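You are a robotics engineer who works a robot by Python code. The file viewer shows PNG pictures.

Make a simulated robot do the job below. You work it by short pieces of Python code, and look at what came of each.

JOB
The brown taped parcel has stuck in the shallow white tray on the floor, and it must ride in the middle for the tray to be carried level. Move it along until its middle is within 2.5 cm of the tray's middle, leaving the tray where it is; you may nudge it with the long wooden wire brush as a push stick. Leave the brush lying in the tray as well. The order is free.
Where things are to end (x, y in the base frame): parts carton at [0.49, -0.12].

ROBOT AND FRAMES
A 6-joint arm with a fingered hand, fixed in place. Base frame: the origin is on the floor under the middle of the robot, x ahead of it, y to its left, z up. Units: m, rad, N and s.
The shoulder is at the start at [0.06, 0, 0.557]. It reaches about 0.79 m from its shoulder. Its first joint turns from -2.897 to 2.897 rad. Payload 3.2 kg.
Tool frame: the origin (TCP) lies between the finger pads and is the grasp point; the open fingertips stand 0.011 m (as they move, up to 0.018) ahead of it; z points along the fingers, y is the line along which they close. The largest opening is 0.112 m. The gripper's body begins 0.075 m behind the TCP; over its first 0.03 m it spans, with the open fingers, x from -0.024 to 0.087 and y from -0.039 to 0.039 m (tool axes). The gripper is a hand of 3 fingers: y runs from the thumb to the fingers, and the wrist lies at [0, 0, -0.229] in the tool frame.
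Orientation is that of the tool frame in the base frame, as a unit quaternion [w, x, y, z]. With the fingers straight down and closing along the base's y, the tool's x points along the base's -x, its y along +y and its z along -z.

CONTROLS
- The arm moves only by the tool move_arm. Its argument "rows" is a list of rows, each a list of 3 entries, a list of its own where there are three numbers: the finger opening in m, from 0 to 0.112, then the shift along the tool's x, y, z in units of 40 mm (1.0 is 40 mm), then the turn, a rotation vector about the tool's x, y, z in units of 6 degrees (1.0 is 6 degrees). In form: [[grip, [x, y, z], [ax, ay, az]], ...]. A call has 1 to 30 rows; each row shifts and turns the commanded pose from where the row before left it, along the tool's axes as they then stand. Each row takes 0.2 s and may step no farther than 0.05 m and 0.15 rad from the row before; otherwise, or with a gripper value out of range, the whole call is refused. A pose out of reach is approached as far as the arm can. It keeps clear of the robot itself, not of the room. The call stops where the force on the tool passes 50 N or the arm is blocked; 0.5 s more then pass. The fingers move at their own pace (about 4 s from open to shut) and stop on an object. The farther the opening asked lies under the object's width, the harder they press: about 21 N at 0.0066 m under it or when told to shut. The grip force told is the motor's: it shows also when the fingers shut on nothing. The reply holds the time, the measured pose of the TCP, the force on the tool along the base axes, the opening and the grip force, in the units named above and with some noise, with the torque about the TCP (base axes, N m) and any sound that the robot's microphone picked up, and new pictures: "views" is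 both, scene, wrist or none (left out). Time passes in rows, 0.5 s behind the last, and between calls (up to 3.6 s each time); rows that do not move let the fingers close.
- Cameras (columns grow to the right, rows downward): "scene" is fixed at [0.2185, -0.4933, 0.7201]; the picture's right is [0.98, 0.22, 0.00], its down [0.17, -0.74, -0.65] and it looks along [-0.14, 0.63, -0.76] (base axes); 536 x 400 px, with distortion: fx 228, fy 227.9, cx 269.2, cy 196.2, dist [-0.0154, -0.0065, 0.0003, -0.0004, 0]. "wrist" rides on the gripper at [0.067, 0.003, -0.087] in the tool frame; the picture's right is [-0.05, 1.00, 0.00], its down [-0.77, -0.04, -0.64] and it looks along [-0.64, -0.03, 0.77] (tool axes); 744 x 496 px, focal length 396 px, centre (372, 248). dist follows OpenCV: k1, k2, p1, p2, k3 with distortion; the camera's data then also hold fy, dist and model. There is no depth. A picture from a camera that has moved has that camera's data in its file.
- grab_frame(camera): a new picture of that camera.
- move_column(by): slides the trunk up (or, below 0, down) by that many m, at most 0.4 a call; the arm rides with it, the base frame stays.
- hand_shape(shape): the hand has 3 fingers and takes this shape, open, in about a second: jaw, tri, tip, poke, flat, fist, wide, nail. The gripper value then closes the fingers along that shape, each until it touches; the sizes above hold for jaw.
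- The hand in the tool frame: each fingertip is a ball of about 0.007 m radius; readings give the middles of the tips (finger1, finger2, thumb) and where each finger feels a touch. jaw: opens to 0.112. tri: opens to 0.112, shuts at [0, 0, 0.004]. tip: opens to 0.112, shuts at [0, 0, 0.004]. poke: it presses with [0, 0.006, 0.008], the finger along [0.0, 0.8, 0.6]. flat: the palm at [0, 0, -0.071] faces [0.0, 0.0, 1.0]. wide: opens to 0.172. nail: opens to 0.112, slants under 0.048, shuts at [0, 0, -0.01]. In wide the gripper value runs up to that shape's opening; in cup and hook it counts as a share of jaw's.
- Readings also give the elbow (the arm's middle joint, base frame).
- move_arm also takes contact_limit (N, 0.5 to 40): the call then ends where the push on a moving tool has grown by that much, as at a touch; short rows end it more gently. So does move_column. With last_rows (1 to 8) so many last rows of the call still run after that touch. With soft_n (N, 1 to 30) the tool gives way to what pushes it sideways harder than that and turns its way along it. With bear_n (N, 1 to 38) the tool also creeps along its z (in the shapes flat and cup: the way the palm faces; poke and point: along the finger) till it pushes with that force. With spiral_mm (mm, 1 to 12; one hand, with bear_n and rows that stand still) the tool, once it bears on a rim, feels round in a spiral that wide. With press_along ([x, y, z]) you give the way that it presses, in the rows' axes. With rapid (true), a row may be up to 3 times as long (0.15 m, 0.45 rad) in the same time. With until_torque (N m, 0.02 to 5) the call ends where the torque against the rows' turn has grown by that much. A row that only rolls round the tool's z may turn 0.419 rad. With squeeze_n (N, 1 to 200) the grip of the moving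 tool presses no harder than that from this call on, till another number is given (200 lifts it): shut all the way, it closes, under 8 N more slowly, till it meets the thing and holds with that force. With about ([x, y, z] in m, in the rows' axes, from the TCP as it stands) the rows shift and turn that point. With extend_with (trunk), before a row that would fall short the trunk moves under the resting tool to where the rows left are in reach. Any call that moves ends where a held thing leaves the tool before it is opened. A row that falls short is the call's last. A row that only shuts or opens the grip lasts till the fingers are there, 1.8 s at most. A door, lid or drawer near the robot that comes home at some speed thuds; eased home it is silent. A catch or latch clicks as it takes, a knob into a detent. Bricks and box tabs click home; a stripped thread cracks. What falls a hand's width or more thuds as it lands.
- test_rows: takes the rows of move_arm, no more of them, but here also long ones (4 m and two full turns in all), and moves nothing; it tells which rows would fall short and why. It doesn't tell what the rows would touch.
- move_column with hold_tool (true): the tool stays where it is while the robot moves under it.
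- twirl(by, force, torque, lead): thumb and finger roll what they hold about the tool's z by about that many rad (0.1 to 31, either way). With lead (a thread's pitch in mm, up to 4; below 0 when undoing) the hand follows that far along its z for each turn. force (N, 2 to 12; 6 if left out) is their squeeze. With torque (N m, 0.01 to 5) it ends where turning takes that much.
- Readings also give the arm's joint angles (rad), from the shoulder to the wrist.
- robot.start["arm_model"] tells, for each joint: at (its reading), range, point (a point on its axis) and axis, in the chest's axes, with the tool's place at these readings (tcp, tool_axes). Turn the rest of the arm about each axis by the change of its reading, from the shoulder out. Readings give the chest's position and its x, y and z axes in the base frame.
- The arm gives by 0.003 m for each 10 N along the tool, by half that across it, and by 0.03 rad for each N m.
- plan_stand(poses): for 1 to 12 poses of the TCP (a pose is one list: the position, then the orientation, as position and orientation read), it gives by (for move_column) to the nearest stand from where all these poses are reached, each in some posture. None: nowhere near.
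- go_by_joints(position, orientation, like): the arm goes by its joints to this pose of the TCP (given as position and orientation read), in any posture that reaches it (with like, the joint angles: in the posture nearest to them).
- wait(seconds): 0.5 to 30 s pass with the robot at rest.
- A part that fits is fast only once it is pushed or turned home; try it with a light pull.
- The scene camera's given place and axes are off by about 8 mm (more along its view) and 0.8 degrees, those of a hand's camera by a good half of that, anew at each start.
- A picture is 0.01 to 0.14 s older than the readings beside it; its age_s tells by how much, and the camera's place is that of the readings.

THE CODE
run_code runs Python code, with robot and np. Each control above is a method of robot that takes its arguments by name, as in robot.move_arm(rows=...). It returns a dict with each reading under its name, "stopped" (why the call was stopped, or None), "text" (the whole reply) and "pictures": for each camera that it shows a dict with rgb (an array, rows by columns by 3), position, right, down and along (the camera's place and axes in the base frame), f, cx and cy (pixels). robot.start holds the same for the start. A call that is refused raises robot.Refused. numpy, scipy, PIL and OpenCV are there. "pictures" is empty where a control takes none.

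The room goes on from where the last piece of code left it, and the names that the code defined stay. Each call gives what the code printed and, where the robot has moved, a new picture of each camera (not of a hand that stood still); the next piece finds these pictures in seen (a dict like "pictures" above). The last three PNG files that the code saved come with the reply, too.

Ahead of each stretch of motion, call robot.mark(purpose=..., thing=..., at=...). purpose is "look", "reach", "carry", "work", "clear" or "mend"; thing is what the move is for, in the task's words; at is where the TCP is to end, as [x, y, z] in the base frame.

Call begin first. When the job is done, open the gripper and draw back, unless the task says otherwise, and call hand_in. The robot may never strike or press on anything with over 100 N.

Request:
begin()

```text
The code runs in /workdir/runs/start0.
clock: 0.0
position: [0.3166, 0.1841, 0.3332]
orientation: [0.0, 0.0, 1.0, 0.0]
force: [0.5, -0.2, 0.2]
ft_torque: [0.04, 0.01, 0.01]
width: 0.1121
finger_force: 0.0
shape: jaw
fingertips: [[0.0095, 0.0621, 0.0041], [-0.0101, 0.0613, 0.0051], [0.0004, -0.0635, 0.004]]
joint angles: [-0.623, 0.557, 0.0, 2.196, -0.115, 0.452, -1.061]
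elbow: [0.207, 0.1077, 0.7887]
trunk travel left (down, up): [-0.04, 0.55]
chest position: [0.0007, 0.0004, 0.5578]
chest axes: [[1.0, 0.0002, 0.0], [-0.0002, 1.0, -0.0001], [0.0, 0.0001, 1.0]]
at 0 s; pictures: scene, wrist
```

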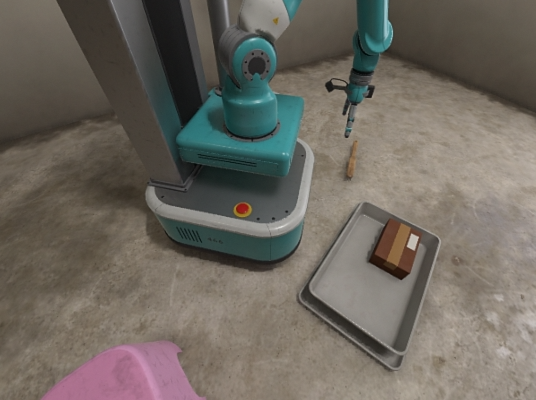

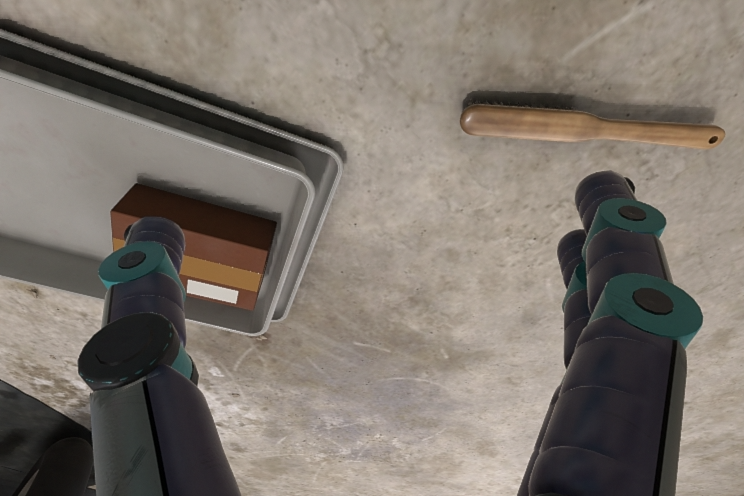

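```python
import cv2, json
from PIL import Image
S=robot.start
for k,v in S.items():
    if k not in('pictures',): print(k, v if k!='text' else '')
for c,p in S['pictures'].items():
    print(c,{k:(v if k!='rgb' else v.shape) for k,v in p.items()})
def save(img,name,box=None,s=3):
    if box is not None:
        img=img[box[1]:box[3],box[0]:box[2]]
    im=cv2.resize(np.ascontiguousarray(img),None,fx=s,fy=s,interpolation=cv2.INTER_CUBIC)
    Image.fromarray(im).save(name)
save(S['pictures']['scene']['rgb'],'a.png',(280,120,460,380),5)
save(S['pictures']['wrist']['rgb'],'b.png',None,2)
```

```text
stopped None
text 
clock 0.0
position [0.3166, 0.1841, 0.3332]
orientation [0.0, 0.0, 1.0, 0.0]
force [0.5, -0.2, 0.2]
ft_torque [0.04, 0.01, 0.01]
width 0.1121
finger_force 0.0
shape jaw
fingertips [[0.0095, 0.0621, 0.0041], [-0.0101, 0.0613, 0.0051], [0.0004, -0.0635, 0.004]]
joint angles [-0.623, 0.557, 0.0, 2.196, -0.115, 0.452, -1.061]
elbow [0.207, 0.1077, 0.7887]
trunk travel left (down, up) [-0.04, 0.55]
chest position [0.0007, 0.0004, 0.5578]
chest axes [[1.0, 0.0002, 0.0], [-0.0002, 1.0, -0.0001], [0.0, 0.0001, 1.0]]
arm_model {'at': [-0.62273, 0.55589, 0.0, 2.1958, -0.11502, 0.45134, -1.06186], 'range': [[-2.86234, 2.86234], [-1.46608, 2.05949], [0.0, 0.0], [0.03491, 2.56563], [-2.86234, 2.86234], [-2.86234, 2.86234], [-3.00197, 3.00197]], 'point': [[0.06, 0.0, -0.1522], [0.06, -0.0001, 0.0001], [0.0981, 0.0272, 0.0754], [0.2102, 0.1077, 0.2334], [0.2615, 0.1446, 0.169], [0.3163, 0.184, 0.0047], [0.3163, 0.184, -0.0653]], 'axis': [[0.0, 0.0001, -1.0], [-0.5833, 0.8123, 0.0001], [0.0, 0.0, 0.0], [-0.5833, 0.8123, 0.0001], [0.3088, 0.2218, -0.9249], [-0.4219, 0.7561, -0.5003], [0.0001, -0.0001, -1.0]], 'slides': [False, False, False, False, False, False, False], 'tcp':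 [0.3163, 0.184, -0.224], 'tool_axes': [[-1.0, 0.0, -0.0001], [0.0, 1.0, -0.0001], [0.0001, -0.0001, -1.0]]}
scene {'position': array([ 0.2185, -0.4933,  0.7201]), 'right': array([0.9757, 0.2191, 0.    ]), 'down': array([ 0.1666, -0.7417, -0.6497]), 'along': array([-0.1424,  0.6339, -0.7602]), 'f': 228.0, 'cx': 269.2, 'cy': 196.2, 'fy': 227.9, 'dist': array([-0.0154, -0.0065,  0.0003, -0.0004,  0.    ]), 'model': 'radial', 'age_s': 0.066, 'rgb': (400, 536, 3)}
wrist {'position': array([0.2487, 0.1863, 0.4207]), 'right': array([0.0473, 0.9989, 0.    ]), 'down': array([ 0.7702, -0.0365,  0.6368]), 'along': array([ 0.6361, -0.0301, -0.771 ]), 'f': 396.4, 'cx': 372.0, 'cy': 248.0, 'age_s': 0.044, 'rgb': (496, 744, 3)}
at 0 s; pictures: a.png, b.png
```

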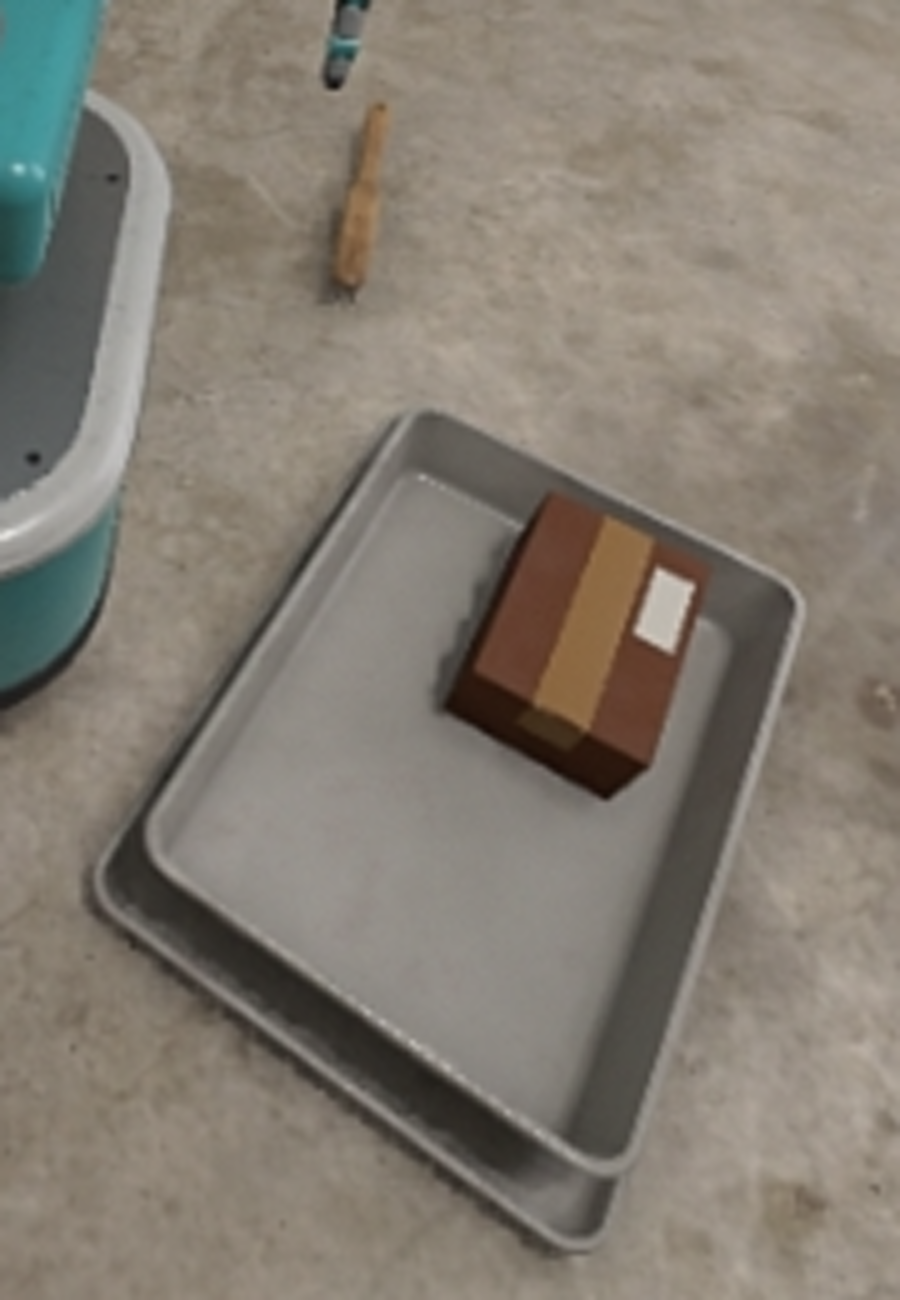

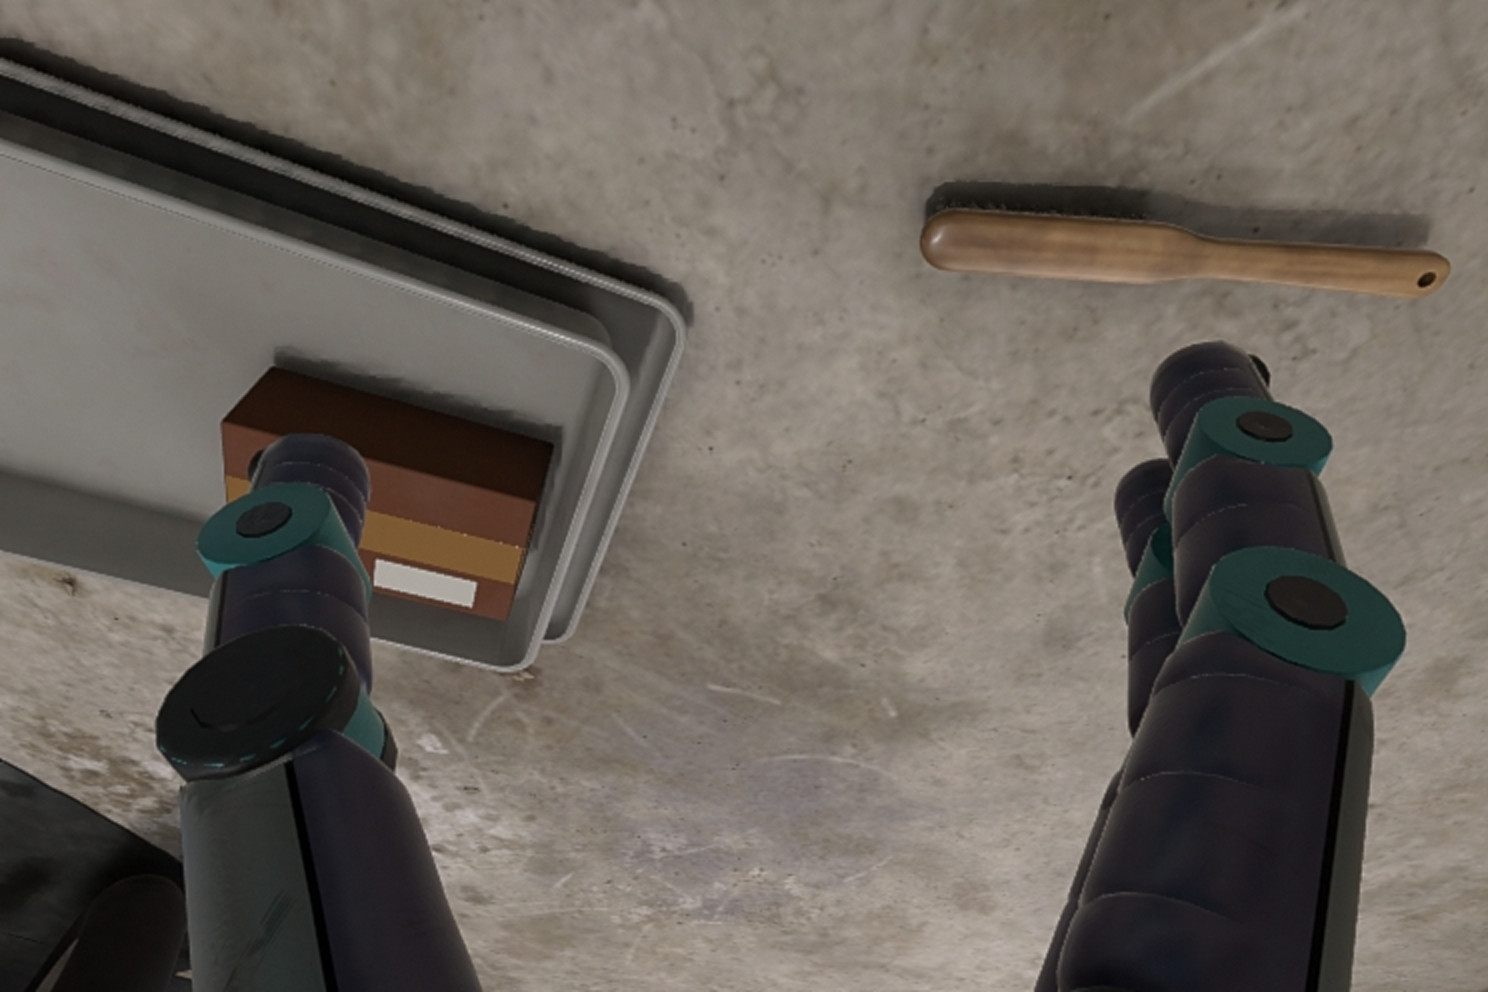

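```python
def avg(cam,n=8):
    ps=[robot.grab_frame(camera=cam)['pictures'][cam] for _ in range(n)]
    p=dict(ps[-1]); p['rgb']=np.mean([q['rgb'].astype(float) for q in ps],0).round().astype(np.uint8)
    for k in ('position','right','down','along'): p[k]=np.mean([q[k] for q in ps],0)
    return p
sc0=avg('scene'); wr0=avg('wrist')
def ray(p,uv):
    K=np.array([[p['f'],0,p['cx']],[0,p.get('fy',p['f']),p['cy']],[0,0,1.]])
    d=np.array(p.get('dist',np.zeros(5)),float)
    xy=cv2.undistortPoints(np.array([[uv]],float),K,d)[0,0]
    v=xy[0]*np.array(p['right'])+xy[1]*np.array(p['down'])+np.array(p['along'])
    return np.array(p['position']),v/np.linalg.norm(v)
def onz(p,uv,z):
    o,v=ray(p,uv); return o+v*(z-o[2])/v[2]
def proj(p,P):
    P=np.atleast_2d(P)-np.array(p['position'])
    R=np.array([p['right'],p['down'],p['along']])
    K=np.array([[p['f'],0,p['cx']],[0,p.get('fy',p['f']),p['cy']],[0,0,1.]])
    d=np.array(p.get('dist',np.zeros(5)),float)
    return cv2.projectPoints((P@R.T).astype(float),np.zeros(3),np.zeros(3),K,d)[0][:,0]
def tri(*obs):
    A=np.zeros((3,3));b=np.zeros(3);rs=[]
    for p,uv in obs:
        o,v=ray(p,uv);M=np.eye(3)-np.outer(v,v);A+=M;b+=M@o;rs.append((o,M))
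    X=np.linalg.solve(A,b)
    return X.round(4),[round(float(np.linalg.norm(M@(X-o))),4) for o,M in rs]
def grid(p,name,box,s=6,step=10,pts=None,lines=None,gam=1.0):
    img=p['rgb'][box[1]:box[3],box[0]:box[2]]
    img=(255*(img/255.)**gam).astype(np.uint8)
    im=cv2.resize(np.ascontiguousarray(img),None,fx=s,fy=s,interpolation=cv2.INTER_CUBIC)
    T=lambda u,v:(int(round((u-box[0]+.5)*s-.5)),int(round((v-box[1]+.5)*s-.5)))
    for u in range(-(-box[0]//step)*step,box[2],step):
        x=T(u,0)[0]; cv2.line(im,(x,0),(x,8),(255,255,0),1); cv2.putText(im,str(u),(x-12,20),0,.38,(255,255,0),1)
        for v in range(-(-box[1]//step)*step,box[3],step):
            cv2.circle(im,T(u,v),1,(0,255,255),-1)
    for v in range(-(-box[1]//step)*step,box[3],step):
        y=T(0,v)[1]; cv2.putText(im,str(v),(2,y+4),0,.38,(255,255,0),1)
    if pts is not None:
        for q in pts: cv2.circle(im,T(*q),3,(255,0,0),1)
    if lines is not None:
        for L in lines:
            cv2.polylines(im,[np.array([T(*q) for q in L],np.int32)],False,(255,0,0),1,cv2.LINE_AA)
    Image.fromarray(im).save(name)
grid(sc0,'a.png',(340,190,450,290),10)
grid(wr0,'b.png',(90,120,360,345),5,step=20,gam=.7)
grid(sc0,'c.png',(290,270,420,380),9)
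```

```text
at 0 s; pictures: a.png, b.png, c.png
```

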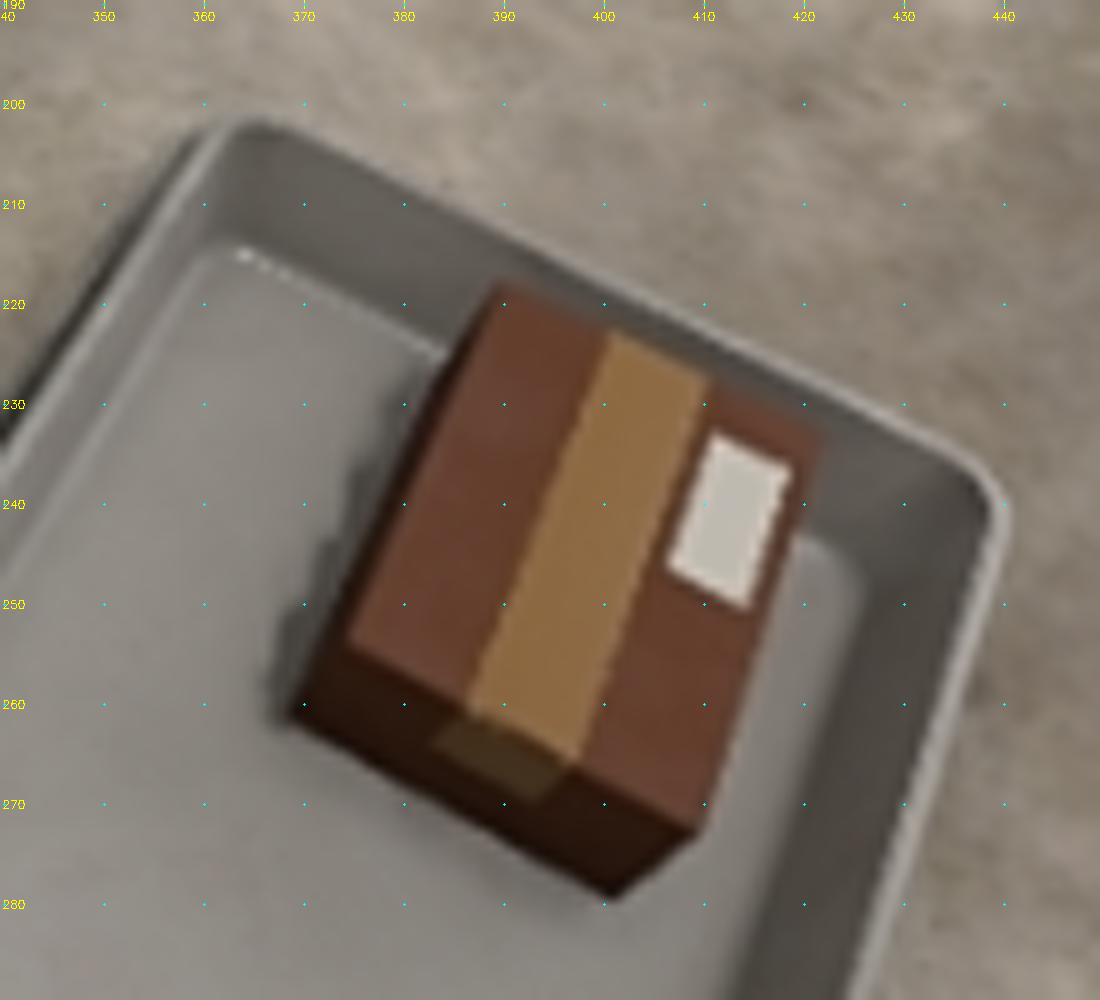

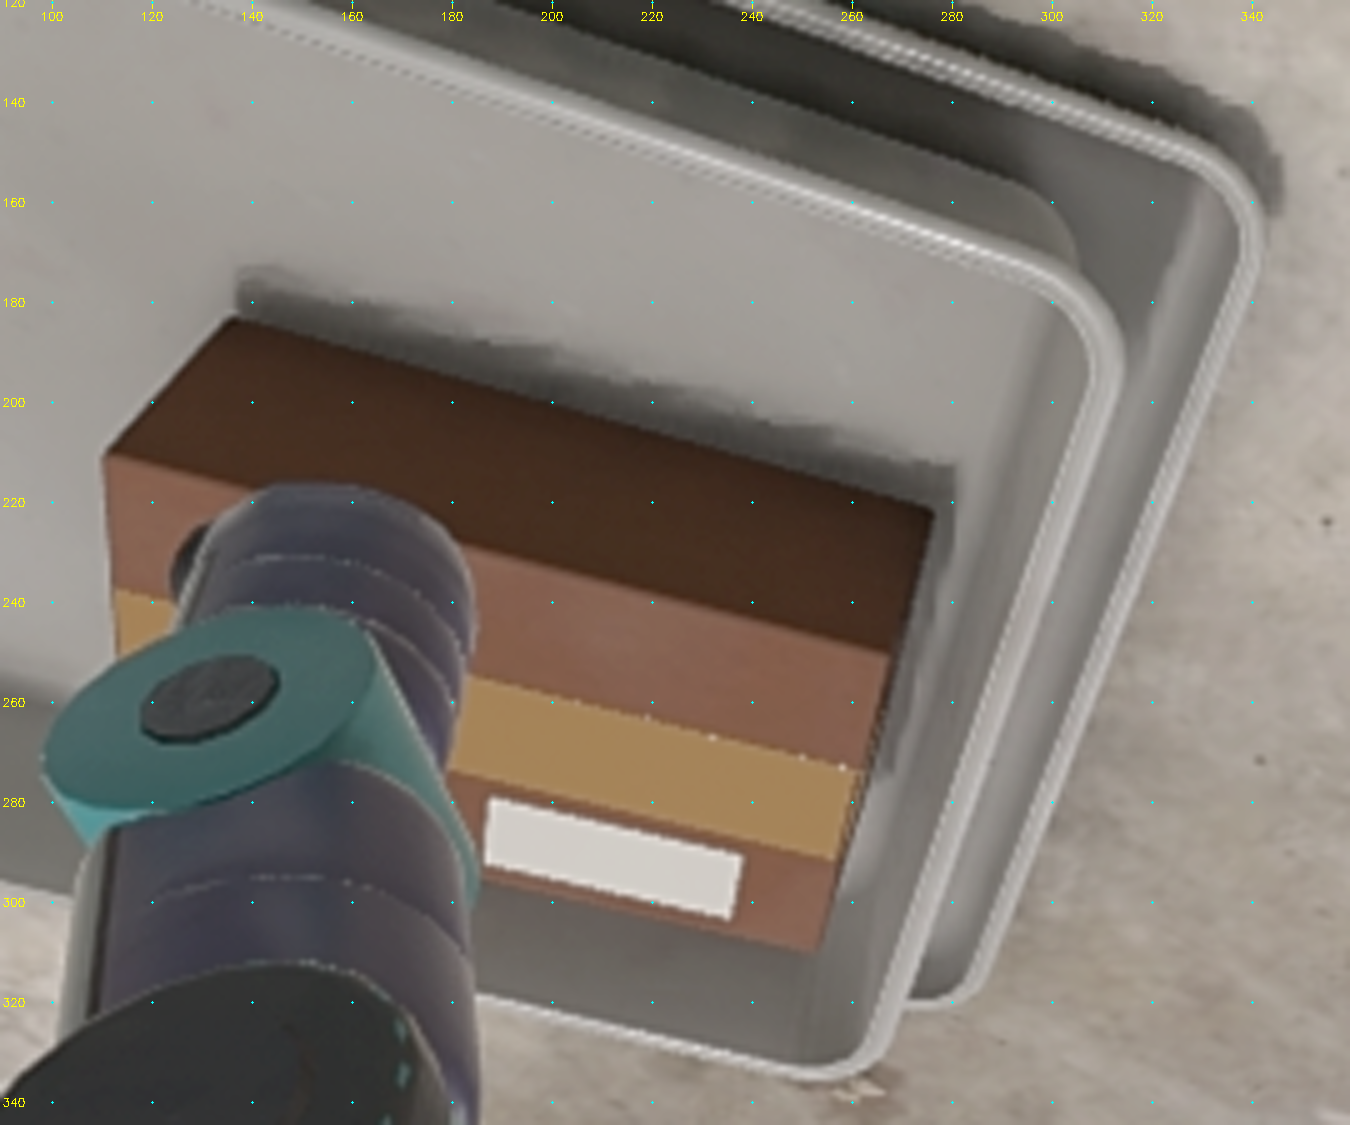

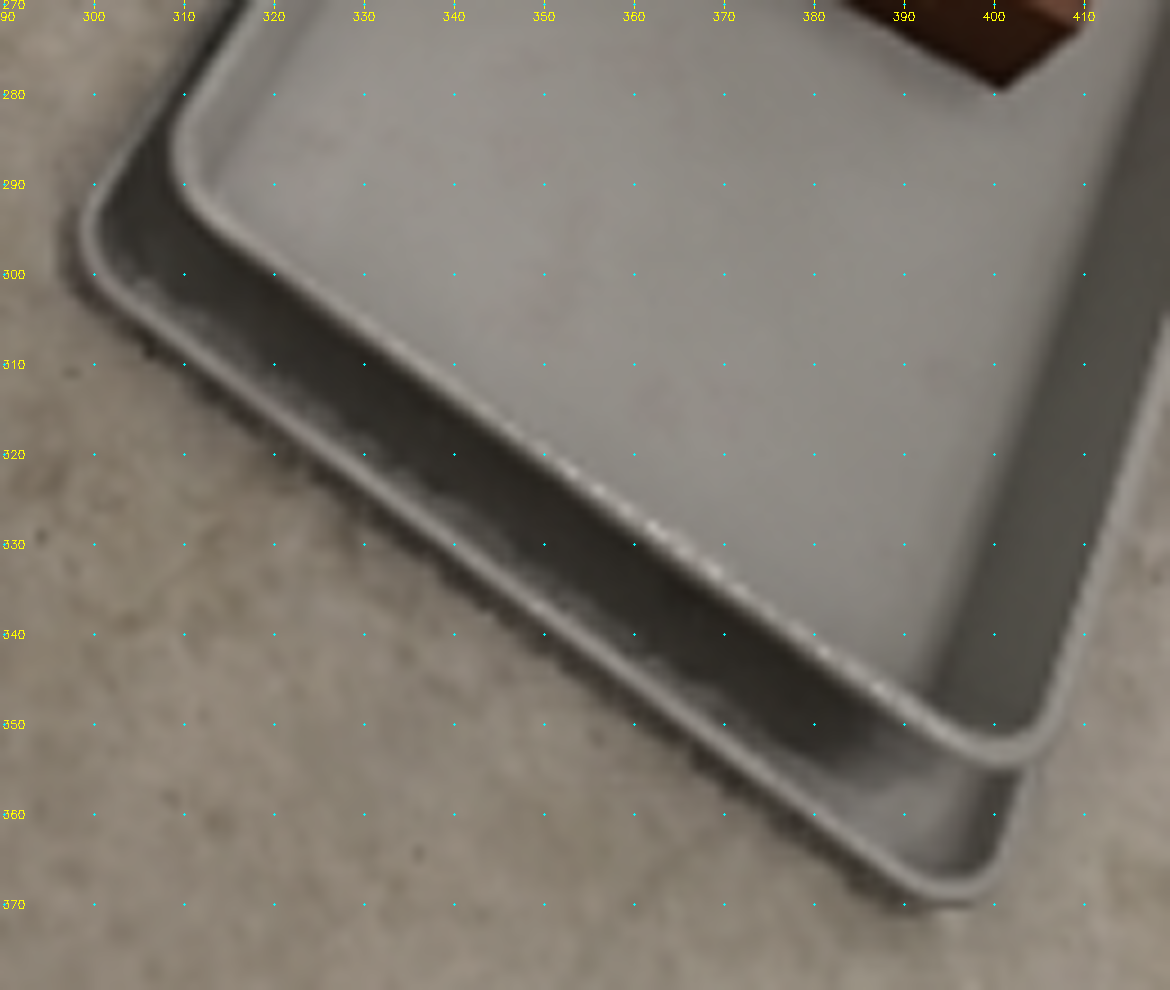

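```python
pairs={
'top -x -y':((374.3,253.6),(110.3,210.4)),
'top -x +y':((389.4,217.6),(267.6,250.3)),
'top +x +y':((422.2,232.6),(253.2,310.3)),
'bot -x -y':((368.4,261.2),(136.5,183.0)),
'lab -x -y':((406.1,246.3),(187.6,278.8)),
'lab -x +y':((411.0,232.7),(238.2,290.6)),
'lab +x +y':((418.8,236.4),(235.6,303.4)),
'lab +x -y':((414.3,250.6),(186.3,292.2)),
'tape a':((400.6,222.6),(261,273.8)),
'tape b':((410.6,227.4),(256.6,291.4)),
'tape c':((386.2,260),(112.6,237.4)),
}
for k,(a,b) in pairs.items(): print(k,tri((sc0,a),(wr0,b)))
grid(sc0,'a.png',(330,130,380,190),16,step=5)
grid(wr0,'b.png',(450,80,740,170),5,step=20,gam=.7)
```

```text
top -x -y (array([ 0.4708, -0.1049,  0.067 ]), [0.0036, 0.0036])
top -x +y (array([0.5337, 0.0508, 0.0663]), [0.0041, 0.0041])
top +x +y (array([0.6346, 0.01  , 0.0673]), [0.0038, 0.0038])
bot -x -y (array([ 0.4714, -0.1036,  0.0092]), [0.0033, 0.0033])
lab -x -y (array([ 0.5729, -0.0563,  0.0679]), [0.004, 0.004])
lab -x +y (array([5.965e-01, 3.000e-04, 6.820e-02]), [0.0036, 0.0036])
lab +x +y (array([ 0.6195, -0.0091,  0.0683]), [0.0036, 0.0036])
lab +x -y (array([ 0.5964, -0.0663,  0.0674]), [0.004, 0.004])
tape a (array([0.5684, 0.0356, 0.0684]), [0.004, 0.004])
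tape b (array([0.5993, 0.0229, 0.0677]), [0.0038, 0.0038])
tape c (array([ 0.5057, -0.1189,  0.0673]), [0.0042, 0.0042])
at 0 s; pictures: a.png, b.png
```

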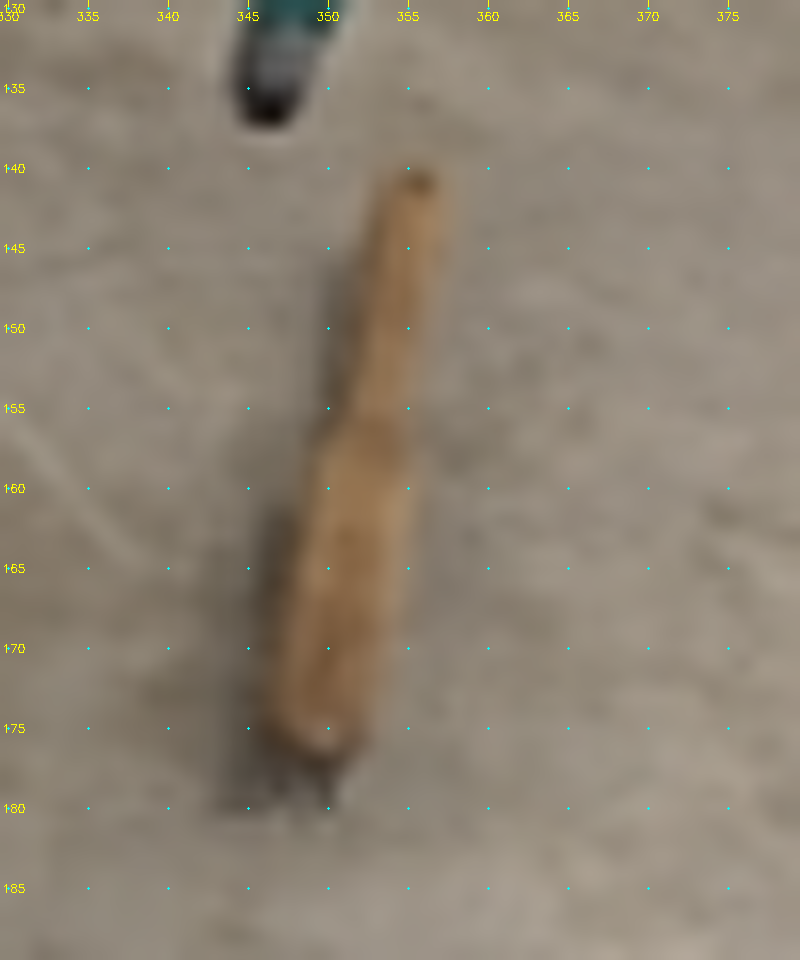

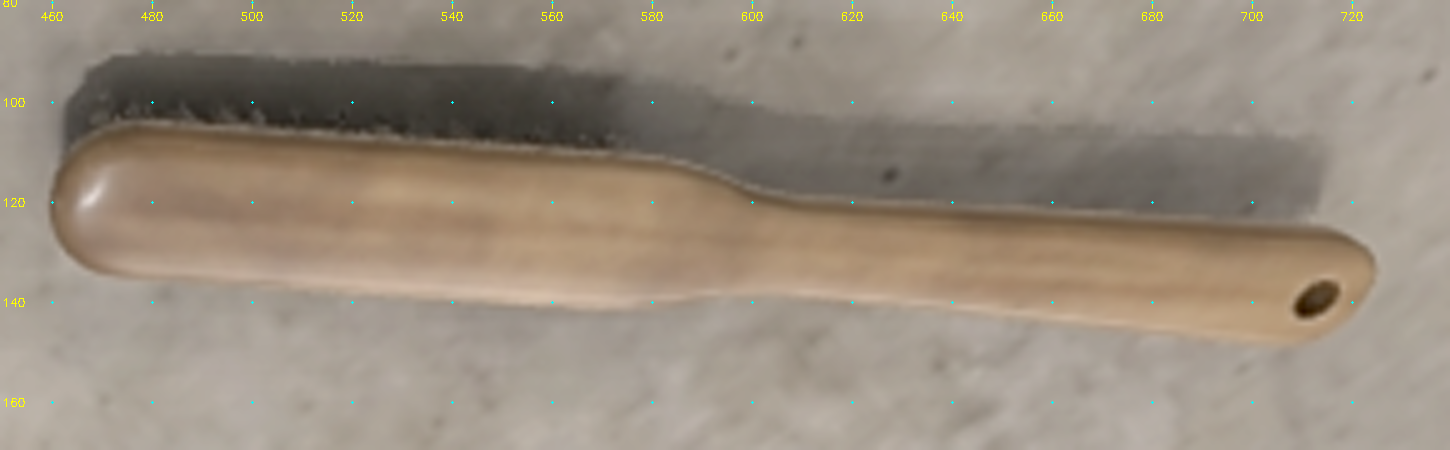

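```python
print('hole',tri((sc0,(355.7,141)),(wr0,(712.8,139.5))))
print('head tip',tri((sc0,(349.3,176.3)),(wr0,(461,120))))
def ortho(p,z,x0,x1,y0,y1,res=0.001):
    xs=np.arange(x1,x0,-res); ys=np.arange(y1,y0,-res)
    X,Y=np.meshgrid(xs,ys,indexing='ij')
    P=np.stack([X,Y,np.full_like(X,z)],-1).reshape(-1,3)
    uv=proj(p,P).reshape(X.shape+(2,)).astype(np.float32)
    return cv2.remap(p['rgb'],uv[...,0],uv[...,1],cv2.INTER_CUBIC)
a=ortho(sc0,0,0.25,1.25,-0.5,0.9,0.002); b=ortho(wr0,0,0.25,1.25,-0.5,0.9,0.002)
Image.fromarray(np.vstack([a,b])).save('a.png')
save(sc0['rgb'],'b.png',(310,0,410,150),7)
```

```text
hole (array([0.4335, 0.5214, 0.0411]), [0.0022, 0.0022])
head tip (array([0.404 , 0.2676, 0.032 ]), [0.0029, 0.0029])
at 0 s; pictures: a.png, b.png
```

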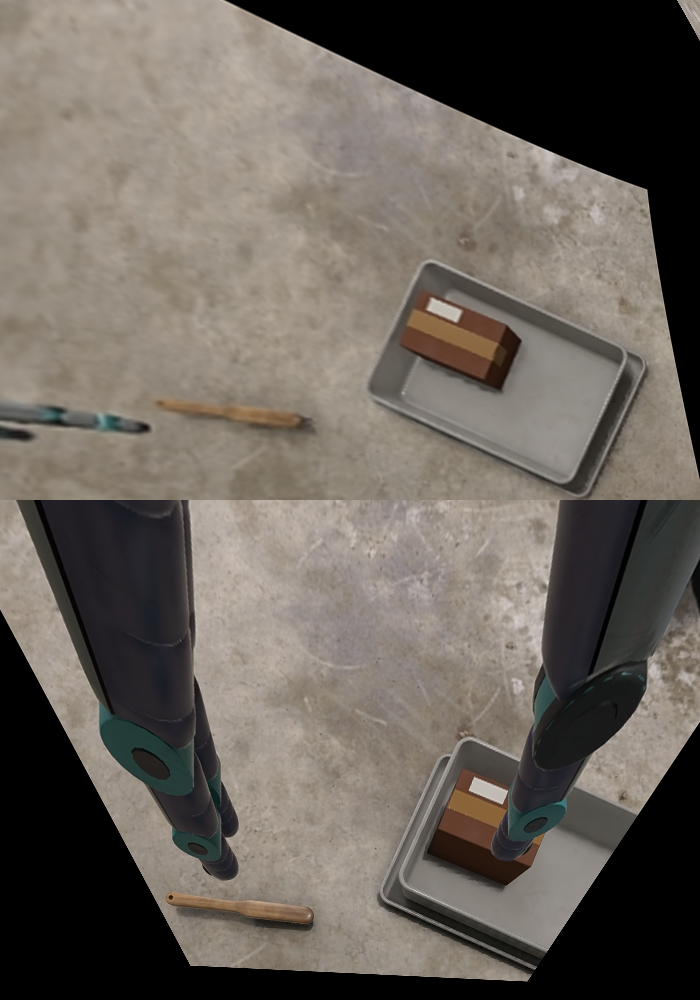

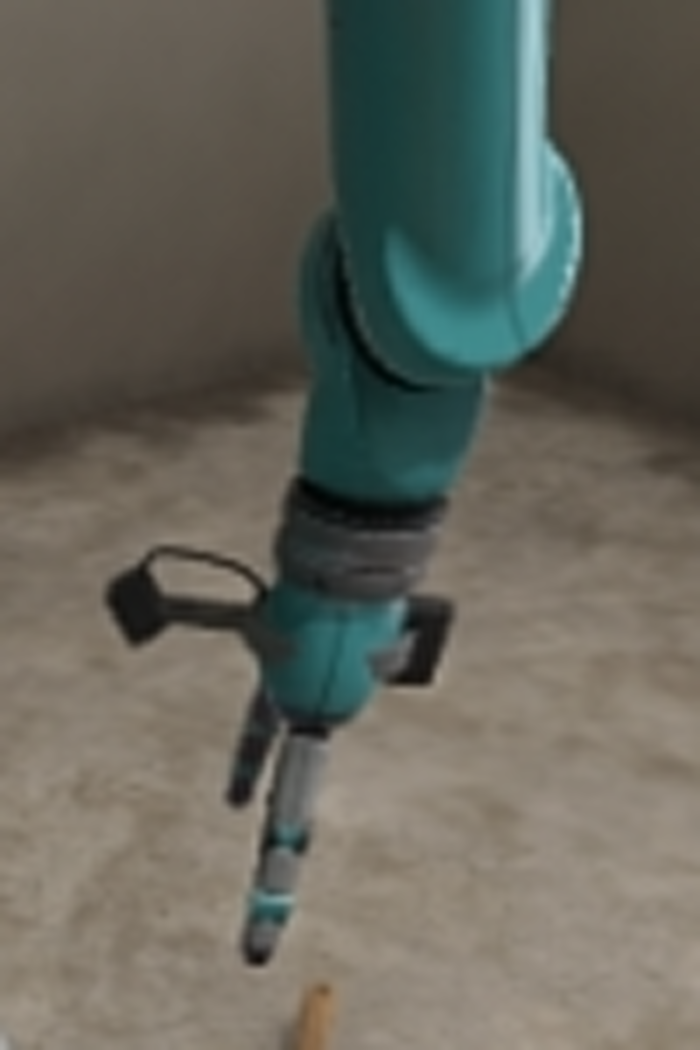

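```python
from scipy.optimize import least_squares
from scipy.spatial.transform import Rotation as Rot
def hp(im):
    g=cv2.cvtColor(im,cv2.COLOR_RGB2GRAY).astype(np.float32)
    return cv2.GaussianBlur(g,(0,0),1.5)-cv2.GaussianBlur(g,(0,0),10)
A=hp(a);B=hp(b)
fl=[]
cands=[(r,c) for r in range(60,470,30) for c in range(200,560,30)]
def okfloor(im,r,c,h):
    q=im[r-h:r+h,c-h:c+h].astype(float)
    return q.min()>45 and (q[...,0]-q[...,2]).max()<48 and np.percentile(q[...,0]-q[...,2],3)>5
vis=b.copy()
for r,c in cands:
    h=24;m=12
    if r+h+m>500 or not(okfloor(a,r,c,h+4) and okfloor(b,r,c,h+4)): continue
    R=cv2.matchTemplate(A[r-h-m:r+h+m,c-h-m:c+h+m],B[r-h:r+h,c-h:c+h],cv2.TM_CCOEFF_NORMED)
    _,mx,_,(j,i)=cv2.minMaxLoc(R)
    if mx<.7 or not(0<i<2*m and 0<j<2*m): continue
    di=.5*(R[i-1,j]-R[i+1,j])/(R[i-1,j]-2*R[i,j]+R[i+1,j]); dj=.5*(R[i,j-1]-R[i,j+1])/(R[i,j-1]-2*R[i,j]+R[i,j+1])
    Pw=np.array([1.25-r*.002,.9-c*.002,0]); Ps=np.array([1.25-(r+i+di-m)*.002,.9-(c+j+dj-m)*.002,0])
    fl.append((proj(sc0,Ps)[0],proj(wr0,Pw)[0])); print(Pw[:2].round(2),(Ps-Pw)[:2].round(4),round(mx,2))
```

```text
[1.13 0.44] [-0.019  -0.0115] 0.81
[1.13 0.38] [-0.0201 -0.0103] 0.89
[1.07 0.44] [-0.0176 -0.0098] 0.76
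[1.07 0.38] [-0.0179 -0.0098] 0.95
[1.07 0.32] [-0.0182 -0.0097] 0.95
[1.07 0.26] [-0.0194 -0.0088] 0.92
[1.01 0.38] [-0.0168 -0.0095] 0.92
[1.01 0.32] [-0.0168 -0.0086] 0.95
[1.01 0.26] [-0.0163 -0.0077] 0.95
[1.01 0.2 ] [-0.0165 -0.0072] 0.89
[1.01 0.14] [-0.0178 -0.0067] 0.88
[0.95 0.44] [-0.014 -0.01 ] 0.78
[0.95 0.38] [-0.0143 -0.0088] 0.94
[0.95 0.32] [-0.0151 -0.008 ] 0.94
[0.95 0.26] [-0.0149 -0.0072] 0.95
[0.95 0.2 ] [-0.0148 -0.0069] 0.92
[0.95 0.14] [-0.0161 -0.0057] 0.87
[0.95 0.08] [-0.0166 -0.0054] 0.93
[0.95 0.02] [-0.0165 -0.0048] 0.95
[0.89 0.38] [-0.0129 -0.0082] 0.95
[0.89 0.32] [-0.0131 -0.0069] 0.96
[0.89 0.26] [-0.0139 -0.0064] 0.96
[0.89 0.2 ] [-0.0143 -0.0061] 0.95
[0.89 0.14] [-0.0148 -0.0052] 0.89
[0.89 0.08] [-0.0144 -0.0044] 0.93
[0.89 0.02] [-0.0152 -0.0044] 0.93
[ 0.89 -0.04] [-0.0151 -0.0032] 0.93
[ 0.89 -0.1 ] [-0.0155 -0.0021] 0.96
[0.83 0.38] [-0.0121 -0.0074] 0.95
[0.83 0.32] [-0.0121 -0.0061] 0.97
[0.83 0.26] [-0.0123 -0.0058] 0.96
[0.83 0.2 ] [-0.0127 -0.005 ] 0.96
[0.83 0.14] [-0.0124 -0.0039] 0.94
[0.83 0.08] [-0.0136 -0.0042] 0.94
[0.83 0.02] [-0.0134 -0.0031] 0.93
[ 0.83 -0.04] [-0.0137 -0.0026] 0.94
[ 0.83 -0.1 ] [-0.014  -0.0023] 0.88
[0.77 0.38] [-0.0106 -0.0059] 0.95
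[0.77 0.32] [-0.0111 -0.0057] 0.96
[0.77 0.26] [-0.0114 -0.0051] 0.97
[0.77 0.2 ] [-0.0112 -0.0045] 0.97
[0.77 0.14] [-0.012  -0.0038] 0.94
[0.71 0.38] [-0.0092 -0.0045] 0.89
[0.71 0.32] [-0.0102 -0.005 ] 0.96
[0.71 0.26] [-0.0102 -0.0044] 0.97
[0.71 0.2 ] [-0.0101 -0.0041] 0.98
[0.71 0.14] [-0.0089 -0.0018] 0.87
[0.65 0.32] [-0.0089 -0.004 ] 0.96
[0.65 0.26] [-0.0094 -0.0039] 0.97
[0.65 0.2 ] [-0.0094 -0.0033] 0.97
[0.59 0.32] [-0.0081 -0.0037] 0.96
[0.59 0.26] [-0.0084 -0.0032] 0.97
[0.59 0.2 ] [-0.0081 -0.0023] 0.92
[0.53 0.32] [-0.0073 -0.003 ] 0.94
[0.53 0.26] [-0.0075 -0.0025] 0.96
[0.41 0.2 ] [-0.006 -0.   ] 0.94
at 0 s; pictures: none, as the robot has not moved
```

```python
def adj(p,d):
    # d: shift (cam axes), rot (cam axes)
    q=dict(p); R=np.array([p['right'],p['down'],p['along']]).T
    U,_,Vt=np.linalg.svd(R); R=U@Vt
    q['position']=np.array(p['position'])+R@d[:3]
    R2=R@Rot.from_rotvec(d[3:]).as_matrix()
    q['right'],q['down'],q['along']=R2.T
    return q
print('thumb tip proj',proj(sc0,[0.3162,0.1841-0.0635,0.3332-0.004]), proj(sc0,[0.3162,0.1841-0.0635,0.3332-0.011]),'finger1',proj(sc0,[0.3166-0.0095,0.1841+0.0621,0.3332-0.004]),'cam',proj(sc0,wr0['position']))
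print('wrist tips',proj(wr0,[[0.3162,0.1841-0.0635,0.3332-0.004],[0.3166-0.0095,0.1841+0.0621,0.3332-0.004],[0.3166+0.01,0.1841+0.0621,0.3332-0.004]]))
P2=list(pairs.values())+[((355.7,141),(712.8,139.5))]
def res(x):
    s=adj(sc0,x[:6]);w=adj(wr0,x[6:12]);r=[]
    for u,v in fl:
        r+=list((proj(s,onz(w,v,0))[0]-u)/0.3)
    for u,v in P2:
        X=tri((s,u),(w,v))[0]
        o1,v1=ray(s,u);o2,v2=ray(w,v);n=np.cross(v1,v2);n/=np.linalg.norm(n)
        r.append((o1-o2)@n/0.001)
    r+=list(x[:3]/np.array([.004,.004,.007]))+list(x[3:6]/.008)+list(x[6:9]/np.array([.0025,.0025,.004]))+list(x[9:12]/.0045)
    return np.array(r)
o=least_squares(res,np.zeros(12),loss='soft_l1',diff_step=None,x_scale=.005)
ds,dw=o.x[:6],o.x[6:]
print(ds.round(4),dw.round(4),np.abs(o.fun).mean())
SC=adj(sc0,ds);W0=adj(wr0,dw)
for k,(u,v) in pairs.items(): print(k,tri((SC,u),(W0,v)))
print('hole',tri((SC,(355.7,141)),(W0,(712.8,139.5))))
print('head tip',tri((SC,(349.3,176.3)),(W0,(461,120))))
print('thumb tip proj',proj(SC,[0.3162,0.1841-0.0635,0.3332-0.004]),'finger1',proj(SC,[0.3166-0.0095,0.1841+0.0621,0.3332-0.004]))
```

```text
thumb tip proj [[346.83032375 133.71011714]] [[346.23098372 135.71654718]] finger1 [[344.0283985  111.97780886]] cam [[331.0027154   90.71109694]]
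wrist tips [[157.64827383 234.67695535]
 [606.32632714 190.07441025]
 [584.84665793 246.47542972]]
[ 0.001  -0.0009 -0.0023 -0.0038  0.003  -0.006 ] [-0.0002 -0.0006  0.0005  0.0027 -0.0017  0.0004] 0.24839096492602283
top -x -y (array([ 0.473 , -0.1058,  0.0665]), [0.0, 0.0])
top -x +y (array([0.5361, 0.0502, 0.0657]), [0.0006, 0.0006])
top +x +y (array([0.6374, 0.0093, 0.0668]), [0.0001, 0.0001])
bot -x -y (array([ 0.4737, -0.1045,  0.0086]), [0.0005, 0.0005])
lab -x -y (array([ 0.5755, -0.0572,  0.0675]), [0.0002, 0.0002])
lab -x +y (array([ 5.991e-01, -3.000e-04,  6.770e-02]), [0.0002, 0.0002])
lab +x +y (array([ 0.6222, -0.0098,  0.0679]), [0.0003, 0.0003])
lab +x -y (array([ 0.5991, -0.0672,  0.0671]), [0.0001, 0.0001])
tape a (array([0.5709, 0.035 , 0.0678]), [0.0004, 0.0004])
tape b (array([0.602 , 0.0223, 0.0671]), [0.0, 0.0])
tape c (array([ 0.5081, -0.1199,  0.067 ]), [0.0005, 0.0005])
hole (array([0.4358, 0.5234, 0.0383]), [0.0001, 0.0001])
head tip (array([0.4059, 0.2675, 0.0308]), [0.0001, 0.0001])
thumb tip proj [[345.94566784 133.79806562]] finger1 [[343.37689905 112.02884813]]
at 0 s; pictures: none, as the robot has not moved
```

```python
def rrect(cx,cy,th,L,Wd,r,z,n=40):
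    pts=[]
    cs=[(L/2-r,Wd/2-r),(-L/2+r,Wd/2-r),(-L/2+r,-Wd/2+r),(L/2-r,-Wd/2+r)]
    for k,c in enumerate(cs):
        arc=[np.array(c)+r*np.array([np.cos(t),np.sin(t)]) for t in np.linspace(k*np.pi/2,(k+1)*np.pi/2,8)]
        pts+=arc
        t=(k+1)*np.pi/2; nx=np.array(cs[(k+1)%4])+r*np.array([np.cos(t),np.sin(t)])
        pts+=[arc[-1]+(nx-arc[-1])*s for s in np.linspace(0,1,n)[1:]]
    pts=np.array(pts);R=np.array([[np.cos(th),-np.sin(th)],[np.sin(th),np.cos(th)]])
    return np.c_[pts@R.T+[cx,cy],np.full(len(pts),z)]
def dpoly(q,L):
    a=L[:-1];d=L[1:]-a;t=np.clip(((q-a)*d).sum(1)/((d*d).sum(1)+1e-12),0,1)
    return np.linalg.norm(a+d*t[:,None]-q,axis=1).min()
up_s=[(350,219),(341,234),(365,201.3),(400,217.3),(420,227.2),(439.8,240.5),(434,262),(426,288),(309.5,286),(330,306),(360,327),(388,346),(401,353),(412,328)]
up_w=[(180,137.5),(240,155),(280,168),(310.5,190),(295,242),(275,306),(254,334),(200,322.5),(0,72),(100,297)]
lo_s=[(299.3,295),(304,286),(320,315),(350,337),(380,359.5),(395,368.3),(402,359)]
lo_w=[(260,127),(300,141),(339.5,167),(320,222),(300,278),(277,320.3),(0,33)]
fits={}
for nm,(us,uw,z) in dict(up=(up_s,up_w,.07),lo=(lo_s,lo_w,.02)).items():
    def rr(x):
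        P=rrect(*x);a=proj(SC,P);b=proj(W0,P)
        return [dpoly(np.array(q),a) for q in us]+[dpoly(np.array(q),b)/2 for q in uw]
    o=least_squares(rr,[.49,-.12,1.15,.42,.29,.02,z],x_scale=.01,loss='soft_l1');fits[nm]=o.x
    print(nm,o.x.round(4),np.degrees(o.x[2]),np.round(o.fun,1))
grid(SC,'a.png',(290,190,450,380),6,step=20,lines=[proj(SC,rrect(*fits[k])) for k in fits])
grid(W0,'b.png',(0,20,360,345),4,step=20,lines=[proj(W0,rrect(*fits[k])) for k in fits],gam=.7)
```

```text
up [ 0.4886 -0.1256  1.1394  0.4146  0.2738  0.0242  0.0622] 65.28029562147685 [0.8 0.2 0.1 0.1 0.  0.3 0.3 0.4 0.1 0.6 0.1 0.8 0.2 0.7 1.5 0.1 0.3 0.3
 0.4 1.  0.1 0.  0.3 0.9]
lo [ 0.4886 -0.1253  1.1498  0.4605  0.2987 -0.046   0.0173] 65.879156220272 [0.6 0.4 0.2 0.1 0.5 1.2 0.1 0.3 0.2 0.5 0.1 0.6 0.2 0.7]
at 0 s; pictures: a.png, b.png
```

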